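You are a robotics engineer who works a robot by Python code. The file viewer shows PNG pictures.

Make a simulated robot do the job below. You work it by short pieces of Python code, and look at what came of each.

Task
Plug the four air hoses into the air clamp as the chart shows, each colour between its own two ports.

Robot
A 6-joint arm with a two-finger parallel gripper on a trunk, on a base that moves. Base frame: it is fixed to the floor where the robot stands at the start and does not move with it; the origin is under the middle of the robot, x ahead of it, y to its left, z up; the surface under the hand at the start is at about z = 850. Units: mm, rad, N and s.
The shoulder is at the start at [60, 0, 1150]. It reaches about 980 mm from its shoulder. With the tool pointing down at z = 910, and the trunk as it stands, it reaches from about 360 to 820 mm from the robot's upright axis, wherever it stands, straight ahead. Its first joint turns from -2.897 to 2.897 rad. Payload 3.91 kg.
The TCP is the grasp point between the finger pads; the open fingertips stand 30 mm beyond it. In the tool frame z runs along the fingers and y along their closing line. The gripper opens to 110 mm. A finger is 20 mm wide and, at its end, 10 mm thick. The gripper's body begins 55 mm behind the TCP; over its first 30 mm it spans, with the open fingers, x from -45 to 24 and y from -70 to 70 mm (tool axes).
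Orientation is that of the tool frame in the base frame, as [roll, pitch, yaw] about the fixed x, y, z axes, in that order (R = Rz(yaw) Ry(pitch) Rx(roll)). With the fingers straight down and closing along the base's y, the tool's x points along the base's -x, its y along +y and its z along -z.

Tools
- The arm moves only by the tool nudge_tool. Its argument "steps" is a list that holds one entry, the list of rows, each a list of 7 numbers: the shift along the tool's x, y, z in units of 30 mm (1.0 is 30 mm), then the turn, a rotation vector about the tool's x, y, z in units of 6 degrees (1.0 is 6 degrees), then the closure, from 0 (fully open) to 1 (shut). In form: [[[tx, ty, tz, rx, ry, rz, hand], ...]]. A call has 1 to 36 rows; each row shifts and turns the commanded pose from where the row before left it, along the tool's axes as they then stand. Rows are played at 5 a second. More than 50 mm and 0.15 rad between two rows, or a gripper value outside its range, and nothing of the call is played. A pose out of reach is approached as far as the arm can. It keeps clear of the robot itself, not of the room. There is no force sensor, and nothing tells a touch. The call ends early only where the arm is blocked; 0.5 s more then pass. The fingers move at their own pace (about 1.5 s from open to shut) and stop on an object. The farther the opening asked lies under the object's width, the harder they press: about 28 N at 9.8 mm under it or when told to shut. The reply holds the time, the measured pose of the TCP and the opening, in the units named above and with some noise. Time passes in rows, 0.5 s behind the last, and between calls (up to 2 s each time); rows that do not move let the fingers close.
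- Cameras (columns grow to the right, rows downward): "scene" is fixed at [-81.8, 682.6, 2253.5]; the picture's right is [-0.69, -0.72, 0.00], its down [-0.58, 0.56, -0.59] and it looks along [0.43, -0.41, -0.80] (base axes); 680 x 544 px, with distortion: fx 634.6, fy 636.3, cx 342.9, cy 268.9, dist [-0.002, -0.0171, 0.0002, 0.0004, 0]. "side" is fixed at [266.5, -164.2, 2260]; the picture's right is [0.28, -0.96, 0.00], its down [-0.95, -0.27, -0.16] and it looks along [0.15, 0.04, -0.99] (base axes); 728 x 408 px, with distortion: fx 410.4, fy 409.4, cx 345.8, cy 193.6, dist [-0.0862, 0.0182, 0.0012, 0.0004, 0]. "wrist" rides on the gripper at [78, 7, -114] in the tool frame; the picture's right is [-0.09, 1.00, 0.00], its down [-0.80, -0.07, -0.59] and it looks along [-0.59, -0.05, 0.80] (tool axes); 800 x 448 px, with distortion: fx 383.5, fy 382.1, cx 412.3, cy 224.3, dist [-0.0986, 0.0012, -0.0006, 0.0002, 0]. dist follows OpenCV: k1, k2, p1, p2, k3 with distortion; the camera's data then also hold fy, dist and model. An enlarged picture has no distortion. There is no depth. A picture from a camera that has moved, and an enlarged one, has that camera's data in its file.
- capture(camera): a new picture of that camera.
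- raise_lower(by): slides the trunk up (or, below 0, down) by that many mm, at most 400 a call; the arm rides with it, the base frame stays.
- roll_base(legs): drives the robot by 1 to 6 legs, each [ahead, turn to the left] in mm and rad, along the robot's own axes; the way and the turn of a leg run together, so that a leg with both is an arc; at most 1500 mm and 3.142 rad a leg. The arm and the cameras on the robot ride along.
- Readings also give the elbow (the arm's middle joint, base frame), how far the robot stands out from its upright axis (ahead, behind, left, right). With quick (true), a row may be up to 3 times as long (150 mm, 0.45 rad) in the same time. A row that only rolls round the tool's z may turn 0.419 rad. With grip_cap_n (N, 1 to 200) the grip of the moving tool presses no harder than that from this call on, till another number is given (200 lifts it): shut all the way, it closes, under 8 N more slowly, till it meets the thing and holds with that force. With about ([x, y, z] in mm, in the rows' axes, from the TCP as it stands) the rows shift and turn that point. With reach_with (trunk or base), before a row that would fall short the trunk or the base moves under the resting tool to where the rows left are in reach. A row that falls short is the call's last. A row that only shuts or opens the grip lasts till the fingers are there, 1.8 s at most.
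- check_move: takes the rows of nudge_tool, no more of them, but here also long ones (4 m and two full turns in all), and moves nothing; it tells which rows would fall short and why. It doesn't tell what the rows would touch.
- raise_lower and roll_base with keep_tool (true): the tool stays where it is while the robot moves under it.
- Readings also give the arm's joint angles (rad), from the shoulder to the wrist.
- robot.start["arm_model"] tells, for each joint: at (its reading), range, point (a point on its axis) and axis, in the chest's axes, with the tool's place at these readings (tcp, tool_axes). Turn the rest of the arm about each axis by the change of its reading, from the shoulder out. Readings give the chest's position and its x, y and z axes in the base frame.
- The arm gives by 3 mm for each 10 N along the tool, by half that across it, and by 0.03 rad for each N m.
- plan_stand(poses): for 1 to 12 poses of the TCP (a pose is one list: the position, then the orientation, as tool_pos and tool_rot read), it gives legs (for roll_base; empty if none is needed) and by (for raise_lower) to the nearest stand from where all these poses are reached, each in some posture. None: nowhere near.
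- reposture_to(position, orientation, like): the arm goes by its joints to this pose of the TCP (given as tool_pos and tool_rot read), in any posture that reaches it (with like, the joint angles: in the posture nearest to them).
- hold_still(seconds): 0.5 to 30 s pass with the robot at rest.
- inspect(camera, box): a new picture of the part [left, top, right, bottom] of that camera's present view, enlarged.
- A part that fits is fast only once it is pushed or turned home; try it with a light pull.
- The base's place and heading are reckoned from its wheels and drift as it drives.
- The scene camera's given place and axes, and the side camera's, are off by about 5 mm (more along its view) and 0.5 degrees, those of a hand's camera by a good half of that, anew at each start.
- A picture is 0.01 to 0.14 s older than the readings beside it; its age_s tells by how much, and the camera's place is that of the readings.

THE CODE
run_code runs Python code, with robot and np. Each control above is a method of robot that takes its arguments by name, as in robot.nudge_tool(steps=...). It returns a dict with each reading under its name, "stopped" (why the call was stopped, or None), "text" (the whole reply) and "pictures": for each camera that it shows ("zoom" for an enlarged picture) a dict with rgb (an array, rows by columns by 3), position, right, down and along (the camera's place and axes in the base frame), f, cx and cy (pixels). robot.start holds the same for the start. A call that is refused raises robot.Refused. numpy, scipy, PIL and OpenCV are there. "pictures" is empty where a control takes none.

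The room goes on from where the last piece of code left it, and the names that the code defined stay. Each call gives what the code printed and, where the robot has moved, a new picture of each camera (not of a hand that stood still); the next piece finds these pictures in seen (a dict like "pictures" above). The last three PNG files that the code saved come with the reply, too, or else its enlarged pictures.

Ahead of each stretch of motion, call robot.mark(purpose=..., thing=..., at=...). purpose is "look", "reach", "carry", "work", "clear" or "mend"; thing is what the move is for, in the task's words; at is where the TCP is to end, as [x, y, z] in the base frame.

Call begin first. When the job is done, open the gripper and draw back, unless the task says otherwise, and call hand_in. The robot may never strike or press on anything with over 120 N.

Request:
begin()

```text
The code runs in /workdir/runs/start0.
time_s: 0.0
tool_pos: [365.5, -224.0, 1245.2]
tool_rot: [-3.141, 0.0, -3.14]
width: 109.7
joint angles: [0.634, -0.04, 0.0, 1.988, 0.0, 1.194, -0.634]
elbow: [76.1, -13.1, 1550.6]
trunk travel left (down, up): [-575.0, 35.0]
robot x, y, heading: [1.2, -1.6, -0.005]
stands out: [420.0, 260.0, 263.0, 295.0]
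chest position: [0.6, 0.6, 1148.4]
chest axes: [[1.0, 0.0, 0.0], [0.0, 1.0, 0.0], [0.0, 0.0, 1.0]]
at 0 s; pictures: scene, wrist, side
```

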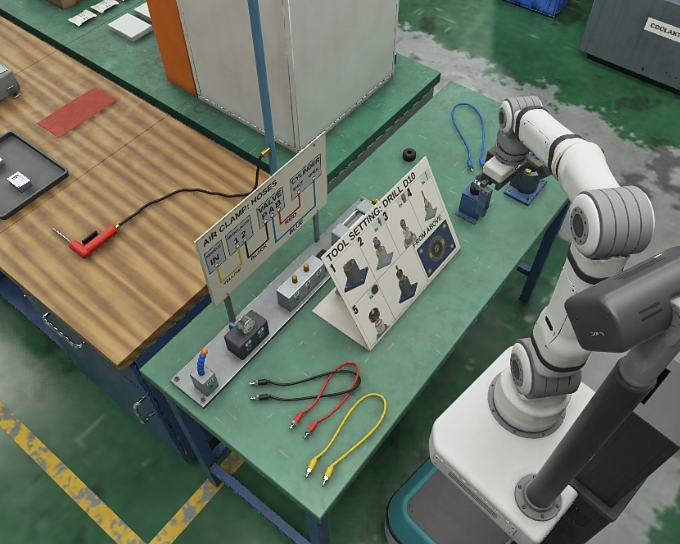

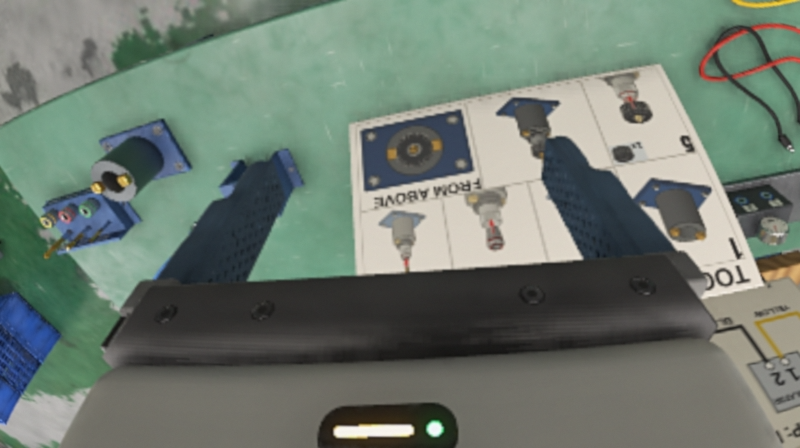

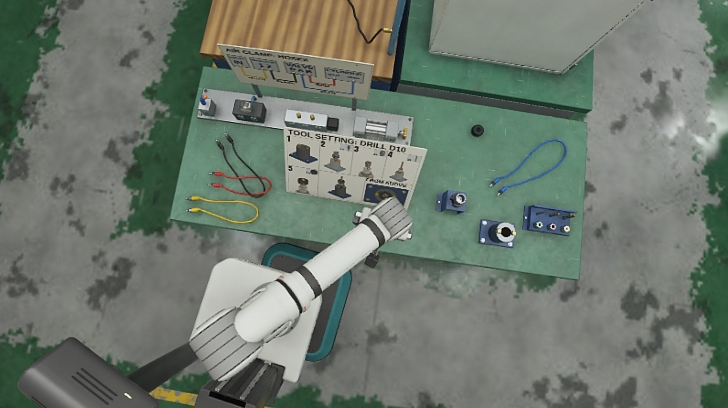

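```python
print(robot.start.keys())
print({k:v for k,v in robot.start.items() if k not in('pictures',)})
for k,p in robot.start['pictures'].items():
    print(k,{a:b for a,b in p.items() if a!='rgb'})
r=robot.inspect(camera="scene",box=[180,120,340,320])
r=robot.inspect(camera="side",box=[205,35,385,110])
r=robot.inspect(camera="side",box=[185,80,425,160])
```

```text
dict_keys(['stopped', 'text', 'time_s', 'tool_pos', 'tool_rot', 'width', 'joint angles', 'elbow', 'trunk travel left (down, up)', 'robot x, y, heading', 'stands out', 'chest position', 'chest axes', 'pictures', 'arm_model'])
{'stopped': None, 'text': 'time_s: 0.0\ntool_pos: [365.5, -224.0, 1245.2]\ntool_rot: [-3.141, 0.0, -3.14]\nwidth: 109.7\njoint angles: [0.634, -0.04, 0.0, 1.988, 0.0, 1.194, -0.634]\nelbow: [76.1, -13.1, 1550.6]\ntrunk travel left (down, up): [-575.0, 35.0]\nrobot x, y, heading: [1.2, -1.6, -0.005]\nstands out: [420.0, 260.0, 263.0, 295.0]\nchest position: [0.6, 0.6, 1148.4]\nchest axes: [[1.0, 0.0, 0.0], [0.0, 1.0, 0.0], [0.0, 0.0, 1.0]]', 'time_s': 0.0, 'tool_pos': [365.5, -224.0, 1245.2], 'tool_rot': [-3.141, 0.0, -3.14], 'width': 109.7, 'joint angles': [0.634, -0.04, 0.0, 1.988, 0.0, 1.194, -0.634], 'elbow': [76.1, -13.1, 1550.6], 'trunk travel left (down, up)': [-575.0, 35.0], 'robot x, y, heading': [1.2, -1.6, -0.005], 'stands out': [420.0, 260.0, 263.0, 295.0], 'chest position': [0.6, 0.6, 1148.4], 'chest axes': [[1.0, 0.0, 0.0], [0.0, 1.0, 0.0], [0.0, 0.0, 1.0]], 'arm_model': {'at': [0.63408, -0.04032, 0.0, 1.98828, 0.0, 1.19346, -0.63443], 'range': [[-2.86234, 2.86234], [-1.46608, 2.05949], [0.0, 0.0], [0.03491, 2.56563], [-2.86234, 2.86234], [-2.00713, 2.00713], [-3.00197, 3.00197]], 'point': [[60.0, 0.0, -159.8], [60.0, 0.0, 0.2], [56.1, 2.9, 120.1], [77.4, -12.9, 401.4], [177.3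, -86.3, 392.9], [365.7, -224.9, 300.2], [365.8, -224.9, 230.2]], 'axis': [[0.0, 0.0, -1.0], [0.5925, 0.8056, 0.0], [0.0, 0.0, 0.0], [0.5925, 0.8056, 0.0], [0.749, -0.5508, -0.3683], [0.5925, 0.8056, 0.0001], [0.0002, 0.0, -1.0]], 'slides': [False, False, False, False, False, False, False], 'tcp': [365.8, -224.9, 95.2], 'tool_axes': [[-1.0, -0.0002, -0.0002], [-0.0002, 1.0, 0.0], [0.0002, 0.0, -1.0]]}}
scene {'position': array([ -81.8,  682.6, 2253.5]), 'right': array([-0.6927, -0.7212,  0.    ]), 'down': array([-0.5802,  0.5572, -0.5941]), 'along': array([ 0.4285, -0.4115, -0.8044]), 'f': 634.6, 'cx': 342.9, 'cy': 268.9, 'fy': 636.3, 'dist': array([-0.002 , -0.0171,  0.0002,  0.0004,  0.    ]), 'model': 'radial', 'age_s': 0.044}
wrist {'position': array([ 288.7, -218. , 1359.1]), 'right': array([ 0.0878,  0.9961, -0.    ]), 'down': array([ 0.8013, -0.0706,  0.5941]), 'along': array([ 0.5917, -0.0522, -0.8044]), 'f': 383.5, 'cx': 412.3, 'cy': 224.3, 'fy': 382.1, 'dist': array([-0.0986,  0.0012, -0.0006,  0.0002,  0.    ]), 'model': 'radial', 'age_s': 0.031}
side {'position': array([ 266.5, -164.2, 2260. ]), 'right': array([ 0.2778, -0.9606,  0.    ]), 'down': array([-0.9485, -0.2743, -0.1585]), 'along': array([ 0.1523,  0.044 , -0.9874]), 'f': 410.4, 'cx': 345.8, 'cy': 193.6, 'fy': 409.4, 'dist': array([-0.0862,  0.0182,  0.0012,  0.0004,  0.    ]), 'model': 'radial', 'age_s': 0.045}
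at 0 s; pictures: 002_zoom.png, 003_zoom.png, 004_zoom.png
```

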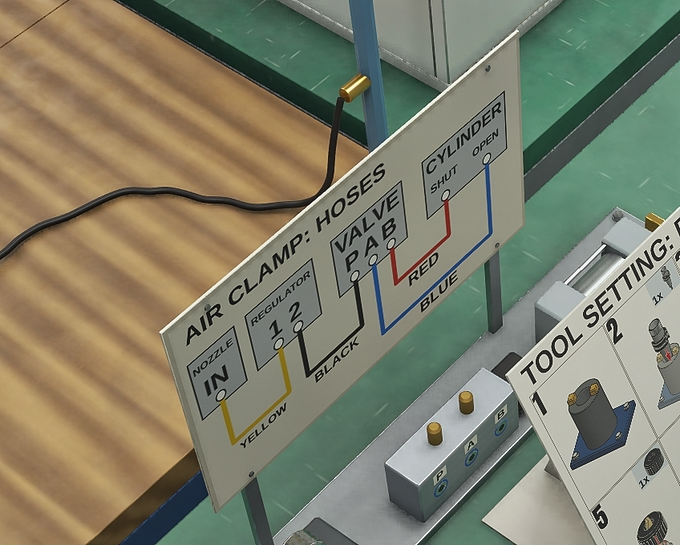

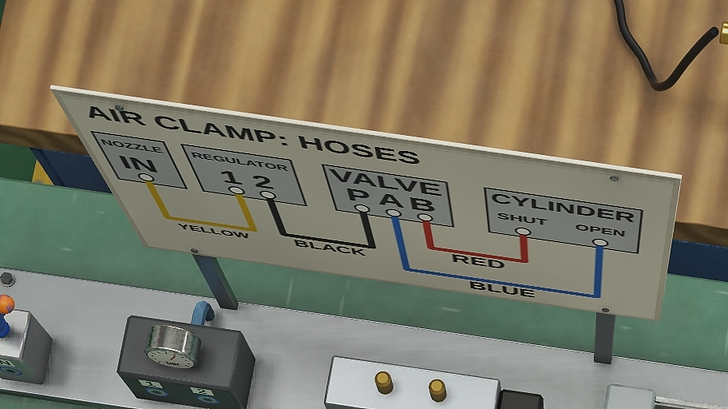

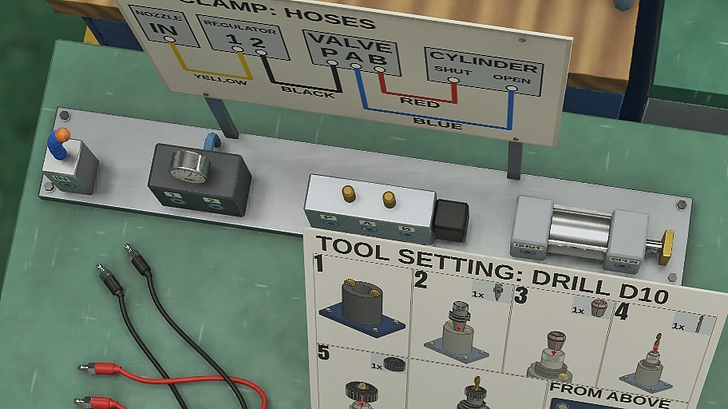

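```python
import pickle,os
Z={}
def insp(name,cam,box):
    r=robot.inspect(camera=cam,box=box)
    p=r['pictures']['zoom']; Z[name]=p
    return p
p=insp('s_left','scene',[165,295,295,415]); print({a:b for a,b in p.items() if a!='rgb'},p['rgb'].shape)
p=insp('s_mid','scene',[265,185,405,325])
p=insp('s_hoses','scene',[235,345,405,495])
print(os.getcwd(),os.listdir('.'))
```

```text
{'position': array([ -81.8,  682.6, 2253.5]), 'right': array([-0.6927, -0.7212,  0.    ]), 'down': array([-0.5802,  0.5572, -0.5941]), 'along': array([ 0.4285, -0.4115, -0.8044]), 'f': 2889.0, 'cx': 854.2, 'cy': -118.7, 'age_s': 0.044} (545, 680, 3)
/workdir/runs/start0 ['now.json', '.link', '.new', '.mark', '.shown', 'printed.txt', 'pics']
at 0 s; pictures: 005_zoom.png, 006_zoom.png, 007_zoom.png
```

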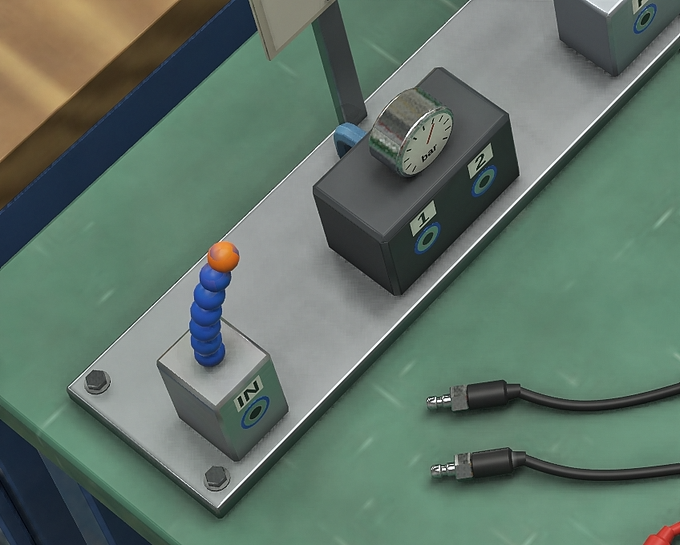

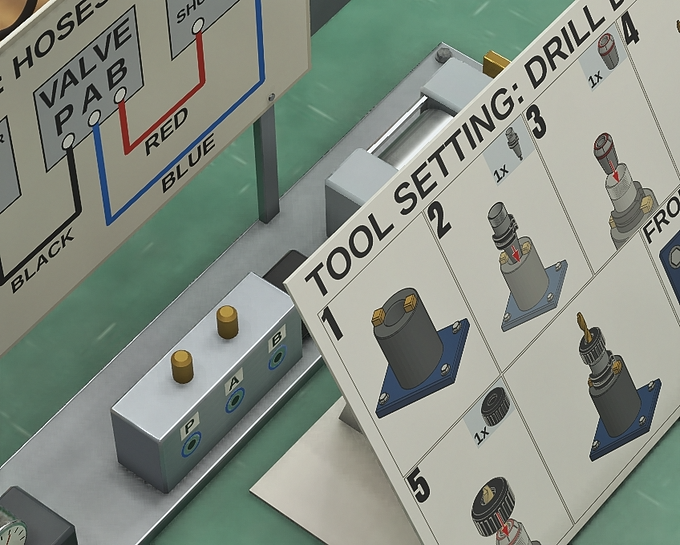

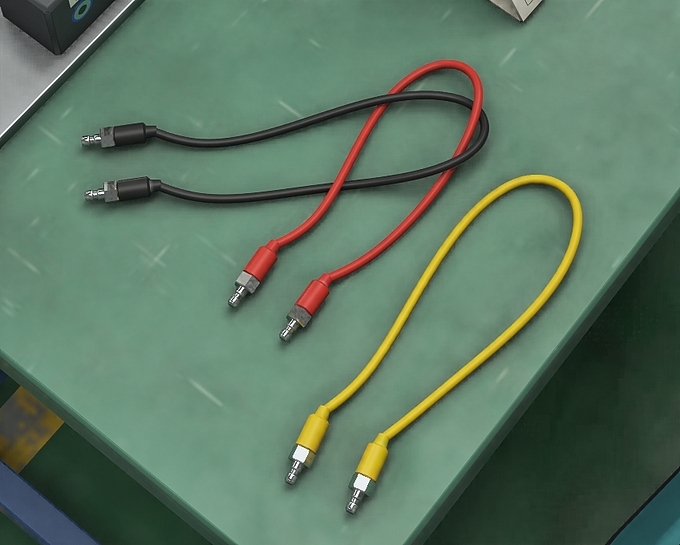

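```python
p=insp('d_left','side',[188,80,308,148]); print({a:b for a,b in p.items() if a!='rgb'},p['rgb'].shape)
p=insp('d_right','side',[280,95,420,173])
p=insp('d_hoses','side',[160,125,340,230])
```

```text
{'position': array([ 266.5, -164.2, 2260. ]), 'right': array([ 0.2778, -0.9606,  0.    ]), 'down': array([-0.9485, -0.2743, -0.1585]), 'along': array([ 0.1523,  0.044 , -0.9874]), 'f': 2379.7, 'cx': 940.7, 'cy': 674.5, 'age_s': 0.045} (409, 728, 3)
at 0 s; pictures: 008_zoom.png, 009_zoom.png, 010_zoom.png
```

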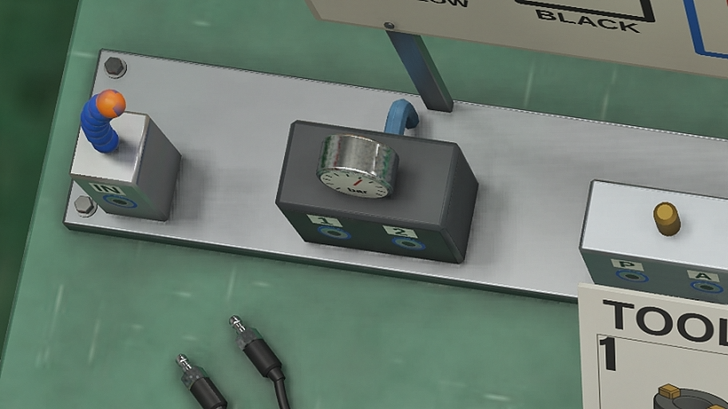

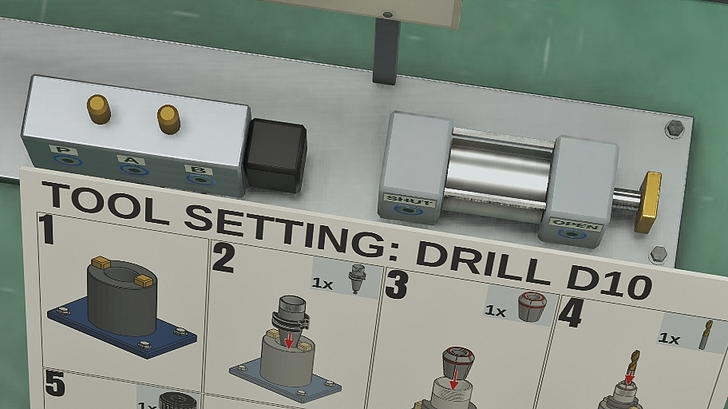

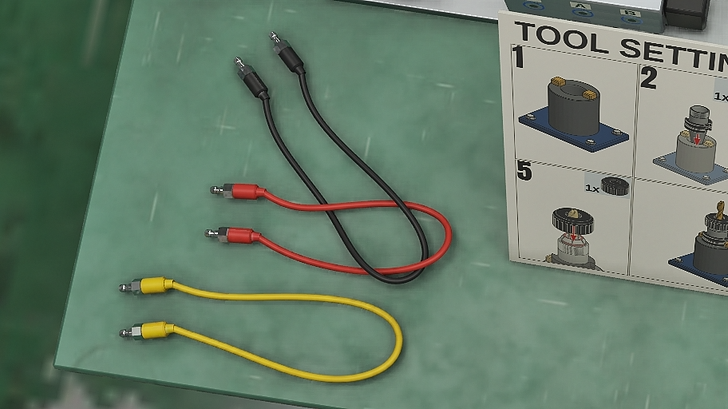

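```python
import cv2
from scipy.spatial.transform import Rotation as Rot
np.set_printoptions(precision=1,suppress=True,linewidth=160)
def ray(p,u,v):
    if 'dist' in p:
        K=np.array([[p['f'],0,p['cx']],[0,p['fy'],p['cy']],[0,0,1]])
        x,y=cv2.undistortPoints(np.array([[[u,v]]],float),K,np.array(p['dist'],float))[0,0]
    else:
        x=(u-p['cx'])/p['f']; y=(v-p['cy'])/p.get('fy',p['f'])
    d=p['along']+x*p['right']+y*p['down']
    return np.array(p['position'],float),d/np.linalg.norm(d)
def proj(p,X):
    X=np.atleast_2d(np.array(X,float))-p['position']
    c=np.c_[X@p['right'],X@p['down'],X@p['along']]
    if 'dist' in p:
        K=np.array([[p['f'],0,p['cx']],[0,p['fy'],p['cy']],[0,0,1]])
        return cv2.projectPoints(c,np.zeros(3),np.zeros(3),K,np.array(p['dist'],float))[0][:,0]
    return np.c_[c[:,0]/c[:,2]*p['f']+p['cx'],c[:,1]/c[:,2]*p.get('fy',p['f'])+p['cy']]
def tri(*obs):
    A=np.zeros((3,3));b=np.zeros(3);rs=[]
    for p,u,v in obs:
        if isinstance(p,str):p=Z[p]
        o,d=ray(p,u,v);M=np.eye(3)-np.outer(d,d);A+=M;b+=M@o;rs.append((o,M))
    X=np.linalg.solve(A,b)
    return X,np.array([np.linalg.norm(M@(X-o)) for o,M in rs])
def onz(p,u,v,z):
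    if isinstance(p,str):p=Z[p]
    o,d=ray(p,u,v);return o+d*(z-o[2])/d[2]
S0=robot.start['pictures']
Z['scene0']=S0['scene'];Z['side0']=S0['side'];Z['wrist0']=S0['wrist']
for n,o in dict(
 IN=[('s_left',255,412),('d_left',120,201)],
 p1=[('s_left',427,238),('d_left',333,233)],
 p2=[('s_left',484,181),('d_left',407,243)],
 P=[('s_mid',191,444),('d_right',67,160)],
 A=[('s_mid',235,400),('d_right',134,170)],
 B=[('s_mid',277,358),('d_right',200,180)],
 ball=[('s_left',224,257),('d_left',111,104)],
 bolt1=[('s_left',97,381),('d_left',114,66)],
 bolt2=[('s_left',217,477),('d_left',84,205)],
 bolt3=[('s_mid',443,53),('d_right',675,128)],
 signTL=[('s_mid',284,282),('d_right',20,168)],
 signTR=[('scene0',427,156),('side0',427,149)],
 signBL=[('scene0',370,350),('side0',286,191)],
 k1tip=[('s_hoses',82,141),('d_hoses',273,34)],
 k1back=[('s_hoses',145,131),('d_hoses',298,67)],
 k2tip=[('s_hoses',85,196),('d_hoses',237,59)],
 k2back=[('s_hoses',149,186),('d_hoses',262,93)],
 r1tip=[('s_hoses',232,305),('d_hoses',211,189)],
 r1back=[('s_hoses',268,252),('d_hoses',257,192)],
 r2tip=[('s_hoses',283,339),('d_hoses',206,233)],
 r2back=[('s_hoses',321,285),('d_hoses',252,236)],
 y1tip=[('s_hoses',289,484),('d_hoses',120,288)],
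 y1back=[('s_hoses',319,418),('d_hoses',165,285)],
 y2tip=[('s_hoses',351,513),('d_hoses',120,333)],
 y2back=[('s_hoses',378,447),('d_hoses',166,329)],
 chartTL=[('scene0',194,244),('side0',217,44)],
 chartTR=[('scene0',326,131),('side0',374,64)],
 chartBR=[('scene0',327,203),('side0',367,100)],
 tabFL=[('scene0',319,518),('side0',169,219)],
 tabBL=[('scene0',141,371),('side0',203,67)],
 ).items():
    print(n,*tri(*o))
p=insp('s_blue','scene',[430,80,560,230])
p=insp('d_blue','side',[465,115,595,205])
p=insp('s_sign','scene',[290,140,480,360])
```

```text
IN [612.8 446.7 897.6] [3.4 3.4]
p1 [630.2 318.5 897.5] [2.4 2.4]
p2 [636.5 274.1 897.4] [2.5 2.5]
P [655.8 140.2 895.8] [1.4 1.4]
A [662.1  95.3 894.9] [1.2 1.2]
B [668.4  51.1 893.7] [0.8 0.8]
ball [639.1 424.8 998.8] [3.2 3.2]
bolt1 [700.6 491.4 869.1] [4.2 4.2]
bolt2 [610.6 478.6 871.3] [3.8 3.8]
bolt3 [ 805.4 -246.8  864.3] [1.1 1.1]
signTL [ 581.8  115.2 1117.1] [0.2 0.2]
signTR [ 632.8 -301.9 1117.8] [0.3 0.3]
signBL [431.6  98.  866.7] [1.4 1.4]
k1tip [571.5 371.3 861.1] [2.5 2.5]
k1back [547.  337.5 864.5] [2.7 2.7]
k2tip [539.  395.  862.4] [2.7 2.7]
k2back [514.2 361.1 865.5] [2.6 2.6]
r1tip [415.4 376.  866.6] [3. 3.]
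r1back [425.5 335.6 866. ] [1.9 1.9]
r2tip [376.2 367.4 866.2] [2.5 2.5]
r2back [385.5 326.4 866.8] [2.1 2.1]
y1tip [306.7 425.2 865.9] [2.9 2.9]
y1back [321.4 385.7 870.8] [1.7 1.7]
y2tip [267.9 410.6 867.7] [3.1 3.1]
y2back [283.9 371.9 869.9] [1.8 1.8]
chartTL [ 725.7  337.6 1231.2] [3.5 3.5]
chartTR [ 786.2  -93.3 1231.8] [1.5 1.5]
chartBR [782.1 -87.6 985.3] [0.1 0.1]
tabFL [224.3 461.  865.1] [1.8 1.8]
tabBL [790.6 540.5 852.5] [6.1 6.1]
at 0 s; pictures: 011_zoom.png, 012_zoom.png, 013_zoom.png
```

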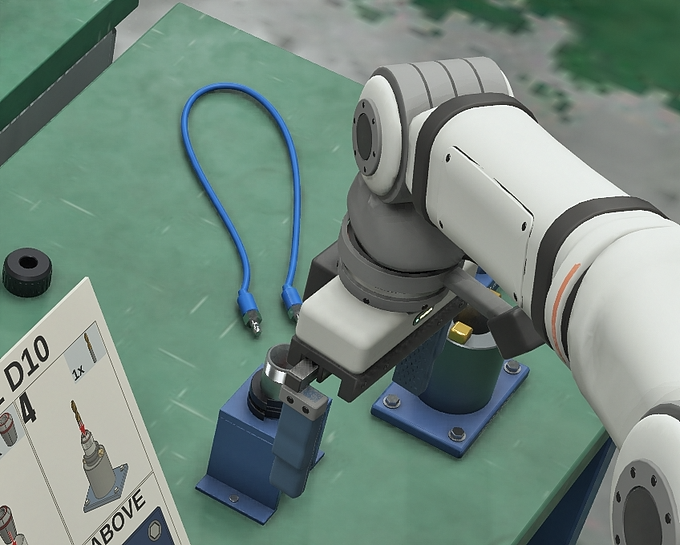

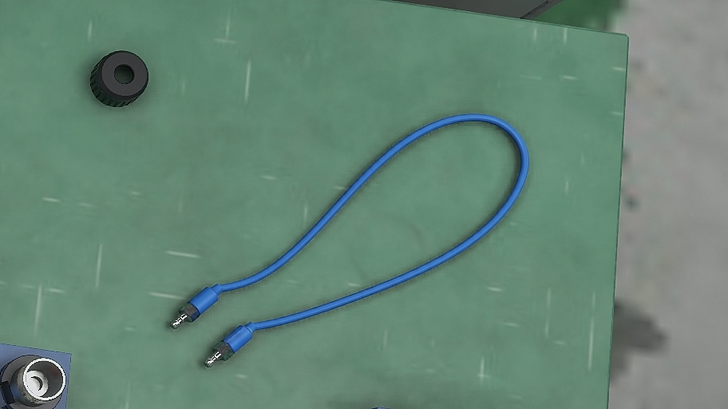

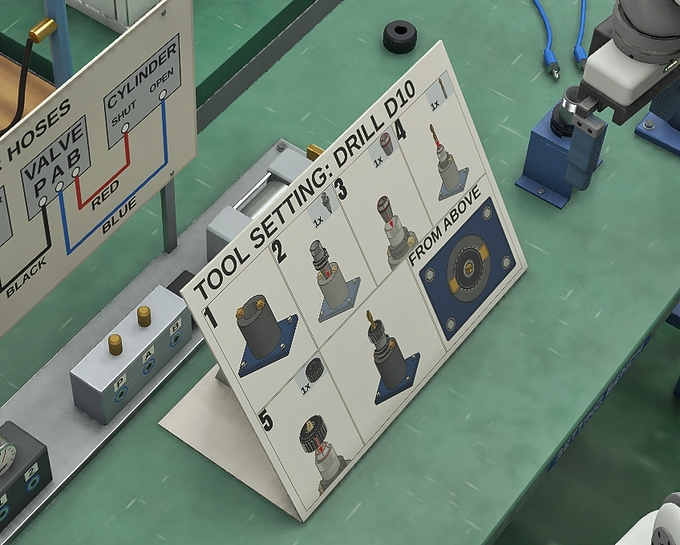

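```python
p=insp('s_cross','scene',[295,350,385,422])
p=insp('d_cross','side',[215,155,300,205])
p=insp('s_strut','scene',[290,255,400,360])
```

```text
at 0 s; pictures: 014_zoom.png, 015_zoom.png, 016_zoom.png
```

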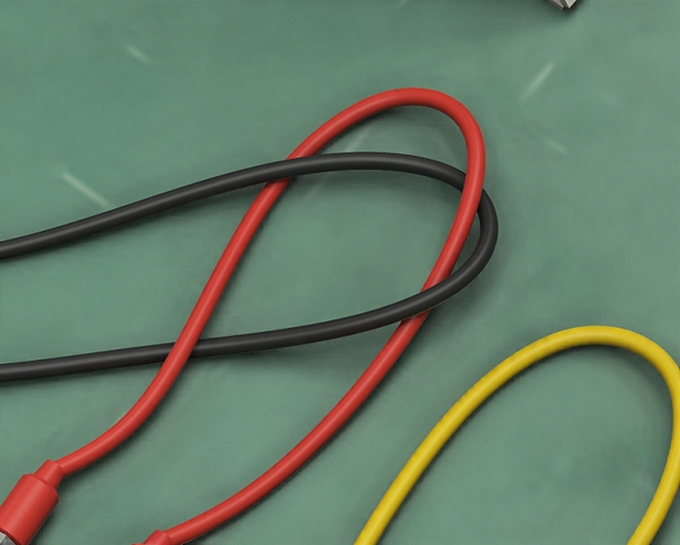

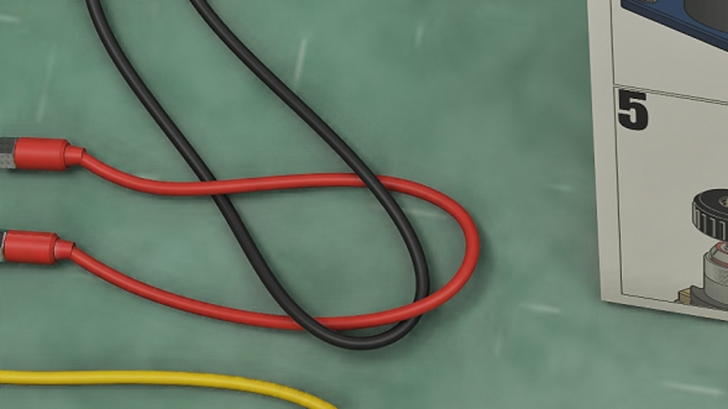

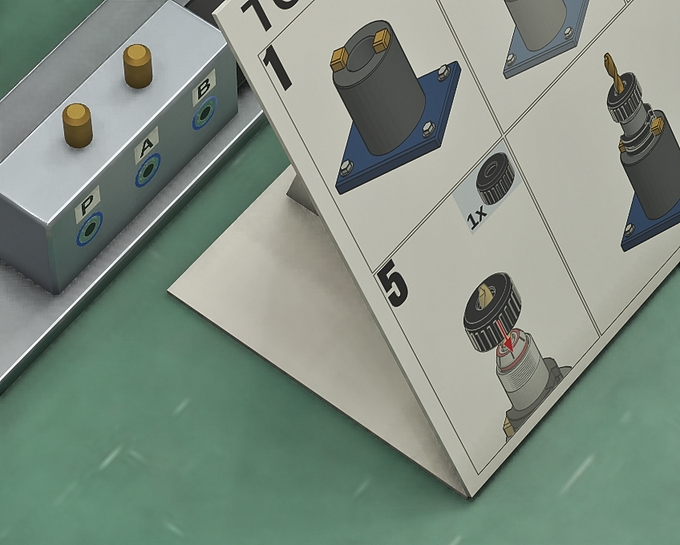

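```python
p=insp('s_hand','scene',[455,90,595,220])
p=insp('d_hand','side',[315,180,455,275])
p=insp('s_body','scene',[360,280,680,544])
```

```text
at 0 s; pictures: 017_zoom.png, 018_zoom.png, 019_zoom.png
```

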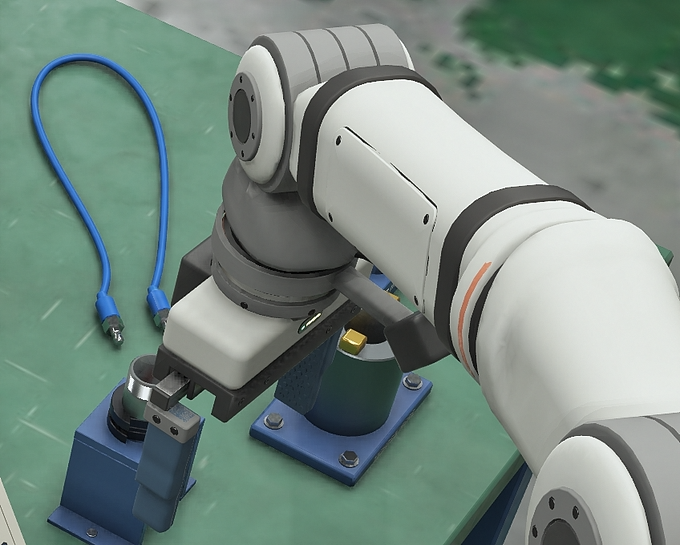

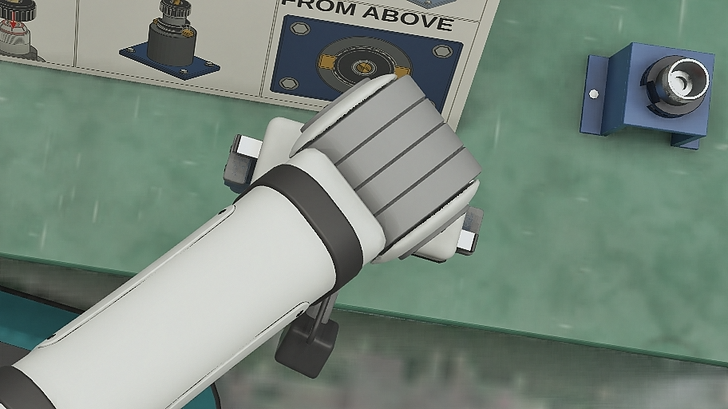

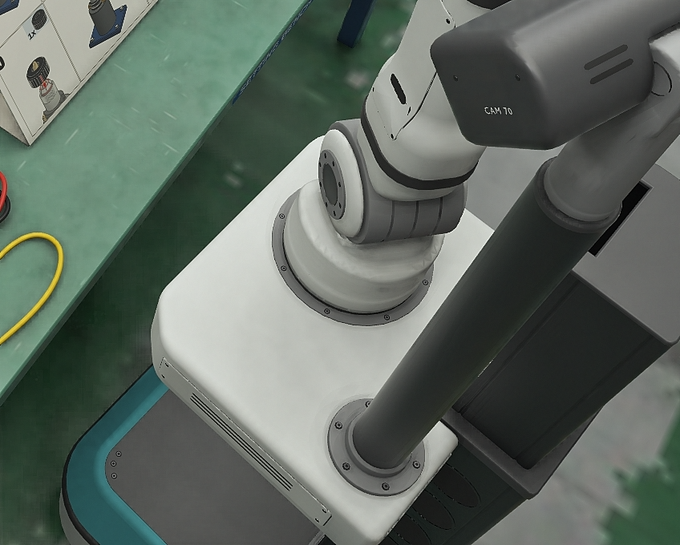

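```python
from PIL import Image,ImageDraw
AM=robot.start['arm_model']
def fk(q,chest=None,axes=None):
    # returns joint points, axes, tcp, R (chest frame unless chest given)
    R=np.eye(3);p=np.zeros(3);pts=[];axs=[]
    for i in range(7):
        a=np.array(AM['axis'][i],float);c=np.array(AM['point'][i],float)
        pts.append(R@c+p);axs.append(R@a)
        if np.linalg.norm(a)>0:
            Ri=Rot.from_rotvec(a/np.linalg.norm(a)*(q[i]-AM['at'][i])).as_matrix()
            p=p+R@(c-Ri@c);R=R@Ri
    tcp=R@np.array(AM['tcp'])+p;Rt=R@np.array(AM['tool_axes']).T
    pts=np.array(pts);axs=np.array(axs)
    if chest is not None:
        A=np.eye(3) if axes is None else np.array(axes).T
        return pts@A.T+chest,axs@A.T,A@tcp+chest,A@Rt
    return pts,axs,tcp,Rt
pts,axs,tcp,Rt=fk(robot.start['joint angles'],np.array(robot.start['chest position']))
print(pts,tcp)
for nm in ['s_hand','d_hand']:
    p=Z[nm];print(nm,p['f'],proj(p,pts[4:]),proj(p,tcp),[(x-p['position'])@p['along']/p['f']*100 for x in pts[4:]])
NV=np.array([0.990,0.139,0]);NV/=np.linalg.norm(NV);TV=np.array([-NV[1],NV[0],0])
def nt(X):X=np.array(X);return np.array([X@NV,X@TV,X[...,2]]).T
def L(name,pts,z=860):
    P=np.array([onz(name,u,v,z) for u,v in pts]);return np.linalg.norm(np.diff(P,axis=0),axis=1).sum(),nt(P)
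print(L('d_hoses',[(300,70),(305,95),(320,120),(360,162),(400,203),(420,235),(425,260),(412,276),(392,281),(370,270),(345,240),(322,200),(285,150),(270,122),(264,97)]))
print(L('d_hoses',[(260,192),(285,203),(320,208),(390,203),(425,207),(447,228),(443,250),(415,268),(365,271),(320,264),(280,252),(255,236)]))
print(L('d_hoses',[(170,285),(200,294),(240,298),(320,298),(370,307),(395,325),(399,350),(380,370),(340,379),(300,374),(240,352),(170,329)]))
print(L('d_blue',[(218,289),(255,278),(300,243),(360,180),(420,133),(470,117),(510,130),(525,165),(505,210),(450,255),(370,291),(300,316),(250,327)]))
print('base corner',nt(onz('s_strut',167,290,860)),'front',nt(onz('s_strut',470,497,860)),'strut',nt(onz('s_strut',287,195,860)),nt(onz('s_strut',320,215,860)))
for n,o in dict(
 gaugec=[('s_left',425,143),('d_left',356,180)],
 regTL=[('s_left',386,246),('d_left',276,199)],
 regTR=[('s_left',508,114),('d_left',445,226)],
 regBL=[('s_left',315,187),('d_left',293,121)],
 nozFL=[('s_left',215,405),('d_left',70,172)],
 nozFR=[('s_left',268,354),('d_left',137,183)],
 valFL=[('s_mid',160,450),('d_right',21,135)],
 valFR=[('s_mid',297,307),('d_right',238,165)],
 btn1=[('s_mid',181,358),('d_right',97,103)],
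 cylBL=[('s_mid',326,178),('d_right',390,112)],
 b1tip=[('s_blue',256,335),('d_blue',172,326)],
 b1back=[('s_blue',246,297),('d_blue',211,293)],
 b2back=[('s_blue',290,292),('d_blue',246,331)],
 nut=[('s_blue',28,263),('d_blue',123,73)],
 holder=[('s_hand',147,372),('d_hand',686,77)],
 sTL=[('s_sign',181,279),('d_right',20,168)],
 sTR=[('s_sign',442,40),('side0',427,149)],
 sBR=[('s_sign',528,271),('d_hand',453,137)],
 chTL=[('scene0',194,244),('side0',217,44)],
 ).items():
    X,e=tri(*o);print(n,nt(X),e)
for n,(u,v) in dict(SHUT=(408,210),OPEN=(573,234),B=(200,180)).items():
    print(n,nt(onz('d_right',u,v,893)))
```

```text
[[  60.6    0.6  988.6]
 [  60.6    0.6 1148.6]
 [  56.7    3.5 1268.5]
 [  78.1  -12.4 1549.8]
 [ 178.   -85.8 1541.3]
 [ 366.4 -224.3 1448.6]
 [ 366.5 -224.3 1378.6]] [ 366.4 -224.3 1243.6]
s_hand 2663.1 [[571.4 335.1]
 [329.8 119. ]
 [296.2 234.2]] [[239.4 430. ]] [np.float64(37.56579451185475), np.float64(45.5390238358217), np.float64(47.654113832146756)]
d_hand 1746.6 [[-54.3 498.8]
 [378.8 166.6]
 [364.4 180. ]] [[342.1 200.9]] [np.float64(40.05669286296874), np.float64(46.591568113097), np.float64(50.54950591548798)]
(np.float64(474.4958129482789), array([[589.9, 258.2, 860. ],
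       [567.1, 249.3, 860. ],
       [545.7, 231.2, 860. ],
       [511.9, 187.6, 860. ],
       [479.3, 144.5, 860. ],
       [452.6, 121.3, 860. ],
       [430.5, 112.8, 860. ],
       [414.4, 122. , 860. ],
       [407.3, 139.1, 860. ],
       [414.4, 160.6, 860. ],
       [438.4, 188.1, 860. ],
       [472. , 215.6, 860. ],
       [513.2, 257.8, 860. ],
       [537.3, 276.4, 860. ],
       [559.8, 286.4, 860. ]]))
(np.float64(386.1734390839383), array([[471.3, 273.1, 860. ],
       [464.4, 248.5, 860. ],
       [464.4, 216. , 860. ],
       [478. , 153.6, 860. ],
       [478.9, 121.3, 860. ],
       [462.5,  98.1, 860. ],
       [441.9,  98.2, 860. ],
       [422. , 120.5, 860. ],
       [412.9, 165. , 860. ],
       [413.4, 206.5, 860. ],
       [419.1, 244.5, 860. ],
       [430.4, 269.8, 860. ]]))
(np.float64(458.49197197336616), array([[375.2, 337.5, 860. ],
       [371. , 309. , 860. ],
       [372.5, 272.5, 860. ],
       [382.7, 200.8, 860. ],
       [381.1, 154.6, 860. ],
       [368.1, 129.3, 860. ],
       [346.3, 121.8, 860. ],
       [326.1, 135.5, 860. ],
       [313.1, 169.6, 860. ],
       [312.4, 206. , 860. ],
       [324.3, 263.1, 860. ],
       [335.8, 329.5, 860. ]]))
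(np.float64(598.0546158949064), array([[ 595. , -695.6,  860. ],
       [ 608.1, -723.9,  860. ],
       [ 641.6, -757.2,  860. ],
       [ 700.1, -801. ,  860. ],
       [ 745.9, -846.1,  860. ],
       [ 765. , -885.2,  860. ],
       [ 758.7, -917.7,  860. ],
       [ 731.2, -931.3,  860. ],
       [ 691.8, -917.5,  860. ],
       [ 648.7, -876.2,  860. ],
       [ 610.5, -815.2,  860. ],
       [ 582.5, -761.6,  860. ],
       [ 568. , -723.1,  860. ]]))
base corner [629.8  34.7 860. ] front [440.5  35.3 860. ] strut [618.5 -47.2 860. ] [597.7 -48.  860. ]
gaugec [684.7 204.1 948.6] [3.2 3.2]
regTL [671.8 254.5 926.1] [5.6 5.6]
regTR [672.8 154.7 926. ] [2.5 2.5]
regBL [721.5 253.  930. ] [3.3 3.3]
nozFL [671.1 375.3 932.2] [3.6 3.6]
nozFR [672.1 337.4 927.5] [3. 3.]
valFL [671.7  75.4 920.6] [3.4 3.4]
valFR [673.4 -68.9 920.6] [1.7 1.7]
btn1 [693.   25.1 947.7] [1.7 1.7]
cylBL [ 721.7 -162.8  930.4] [0.1 0.1]
b1tip [ 564.5 -663.   854.7] [3.3 3.3]
b1back [ 592.7 -688.8  862.9] [2.4 2.4]
b2back [ 566.8 -719.4  861. ] [2.7 2.7]
nut [ 760.2 -601.8  869.5] [1.5 1.5]
holder [ 485.6 -531.6  980.8] [3.4 3.4]
sTL [ 589.8   30.8 1132.3] [2.1 2.1]
sTR [ 586.3 -387.1 1115.8] [0.7 0.7]
sBR [ 432.5 -382.8  854.8] [2.2 2.2]
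chTL [ 765.6  233.4 1231.2] [3.5 3.5]
SHUT [ 669.1 -183.1  893. ]
OPEN [ 668.3 -294.5  893. ]
B [670.1 -42.  893. ]
at 0 s; pictures: none, as the robot has not moved
```

```python
p=insp('s_hand2','scene',[462,125,562,205])
p=insp('w_lf','wrist',[150,120,330,290])
p=insp('w_rf','wrist',[500,110,700,280])
```

```text
at 0 s; pictures: 020_zoom.png, 021_zoom.png, 022_zoom.png
```

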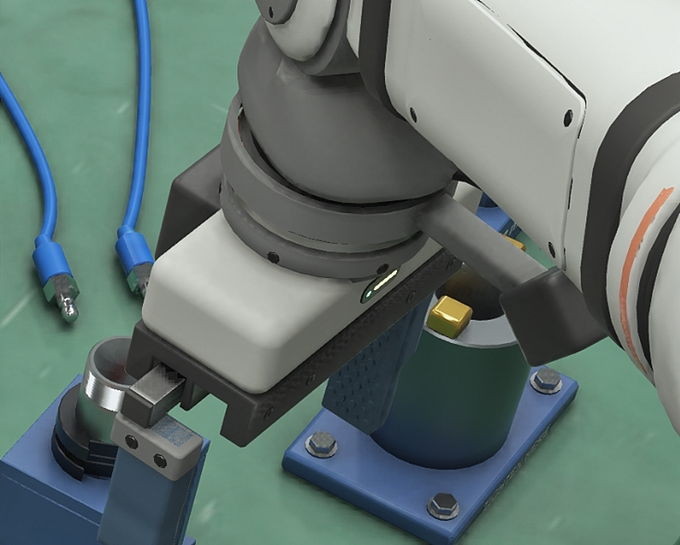

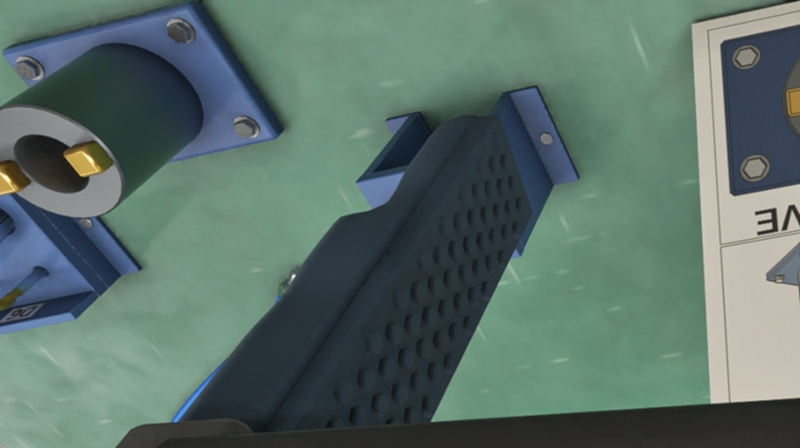

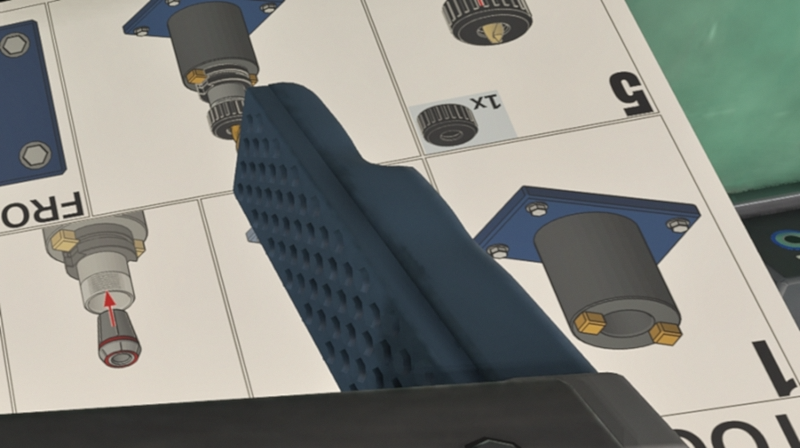

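```python
def Rof(rot):return Rot.from_euler('xyz',rot).as_matrix()
P0=np.array(robot.start['tool_pos']);R0=Rof(robot.start['tool_rot'])
def boxl(lo,hi,R=np.eye(3),c=np.zeros(3)):
    V=np.array([[x,y,z] for x in(lo[0],hi[0]) for y in(lo[1],hi[1]) for z in(lo[2],hi[2])],float)@R.T+c
    return [V[[i,j]] for i in range(8) for j in range(i) if bin(i^j).count('1')==1]
def circ(c,a,r):
    a=np.array(a,float);a/=np.linalg.norm(a);u=np.cross(a,[1,0.3,0.1]);u/=np.linalg.norm(u);v=np.cross(a,u)
    th=np.linspace(0,2*np.pi,40);return np.array(c)+r*(np.outer(np.cos(th),u)+np.outer(np.sin(th),v))
def overlay(p,lines,fn,off=(0,0),sc=1.5):
    if isinstance(p,str):p=Z[p]
    im=Image.fromarray(p['rgb']);im=im.resize((int(im.width*sc),int(im.height*sc)),Image.LANCZOS);d=ImageDraw.Draw(im)
    for l in lines:
        col='yellow'
        if isinstance(l,tuple):l,col=l
        uv=(proj(p,l)+off+0.5)*sc
        if len(uv)==1:d.ellipse([uv[0,0]-2,uv[0,1]-2,uv[0,0]+2,uv[0,1]+2],outline=col)
        else:d.line([tuple(x) for x in uv],fill=col,width=1)
    im.save(fn)
# tool-frame points from the wrist camera
def wrist_tool(p,u,v,axis,val,P=P0,R=R0):
    if isinstance(p,str):p=Z[p]
    o,d=ray(p,u,v);o=R.T@(o-P);d=R.T@d
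    return o+d*(val-o[axis])/d[axis]
for nm,uv in [('w_lf',(500,117)),('w_lf',(531,210)),('w_rf',(246,86)),('w_rf',(235,190))]:
    print(nm,wrist_tool(nm,*uv,2,30))
for nm,uv in [('w_lf',(460,117)),('w_lf',(372,211)),('w_lf',(342,216)),('w_lf',(280,300)),('w_lf',(180,420)),('w_rf',(295,84)),('w_rf',(368,163)),('w_rf',(412,167)),('w_rf',(478,245)),('w_rf',(596,370))]:
    print(nm,wrist_tool(nm,*uv,0,10))
print('body',wrist_tool('wrist0',140,282,0,24),wrist_tool('wrist0',675,252,0,24),wrist_tool('wrist0',104,350,0,24),wrist_tool('wrist0',715,332,0,24))
cam=np.array([78,7,-114.]);cr=np.array([-0.09,1,0]);cd=np.array([-0.8,-0.07,-0.59]);ca=np.array([-0.59,-0.05,0.8])
Rc=np.c_[cr,cd,ca]
T=lambda l:l@R0.T+P0
lines=[T(l) for l in boxl((-10,55,-55),(10,65,30))+boxl((-10,-65,-55),(10,-55,30))]
lines+=[(T(l),'red') for l in boxl((-24,-52,-105),(24,52,-55))]
lines+=[(T(l),'cyan') for l in boxl((-45,-25,-105),(-24,25,-65))]
lines+=[(T(l),'magenta') for l in boxl((-13,-13,-26),(13,13,0),Rc,cam)]
lines+=[(T(circ((0,0,z),(0,0,1),r)),'orange') for z,r in[(-110,38),(-135,38)]]
a=axs[5]
lines+=[(circ(pts[5]+s*a,a,38),'lime') for s in(-35,35)]
f=(pts[3]-pts[5]);f2=-axs[4]
lines+=[(circ(pts[5]+s*f2,f2,r),'blue') for s,r in[(50,38),(180,40)]]
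overlay('s_hand',lines,'o1.png');overlay('d_hand',lines,'o2.png');overlay('s_hand2',lines,'o3.png')
```

```text
w_lf [  9.1 -58.5  30. ]
w_lf [ -9.5 -58.7  30. ]
w_rf [ 9.7 54.7 30. ]
w_rf [-9.8 55.1 30. ]
w_lf [ 10.  -64.9  29.3]
w_lf [ 10.  -68.1   0.6]
w_lf [ 10.  -72.2  -0.1]
w_lf [ 10.  -71.6 -19.6]
w_lf [ 10.  -72.4 -40.6]
w_rf [10.  62.  28.6]
w_rf [10.  63.2  1.5]
w_rf [10.  68.3 -0.5]
w_rf [ 10.   67.9 -19.9]
w_rf [ 10.   68.5 -42.9]
body [ 24.  -59.9 -56.6] [ 24.   54.7 -58.1] [ 24.  -57.  -75.1] [ 24.   51.1 -78. ]
at 0 s; pictures: o1.png, o2.png, o3.png
```

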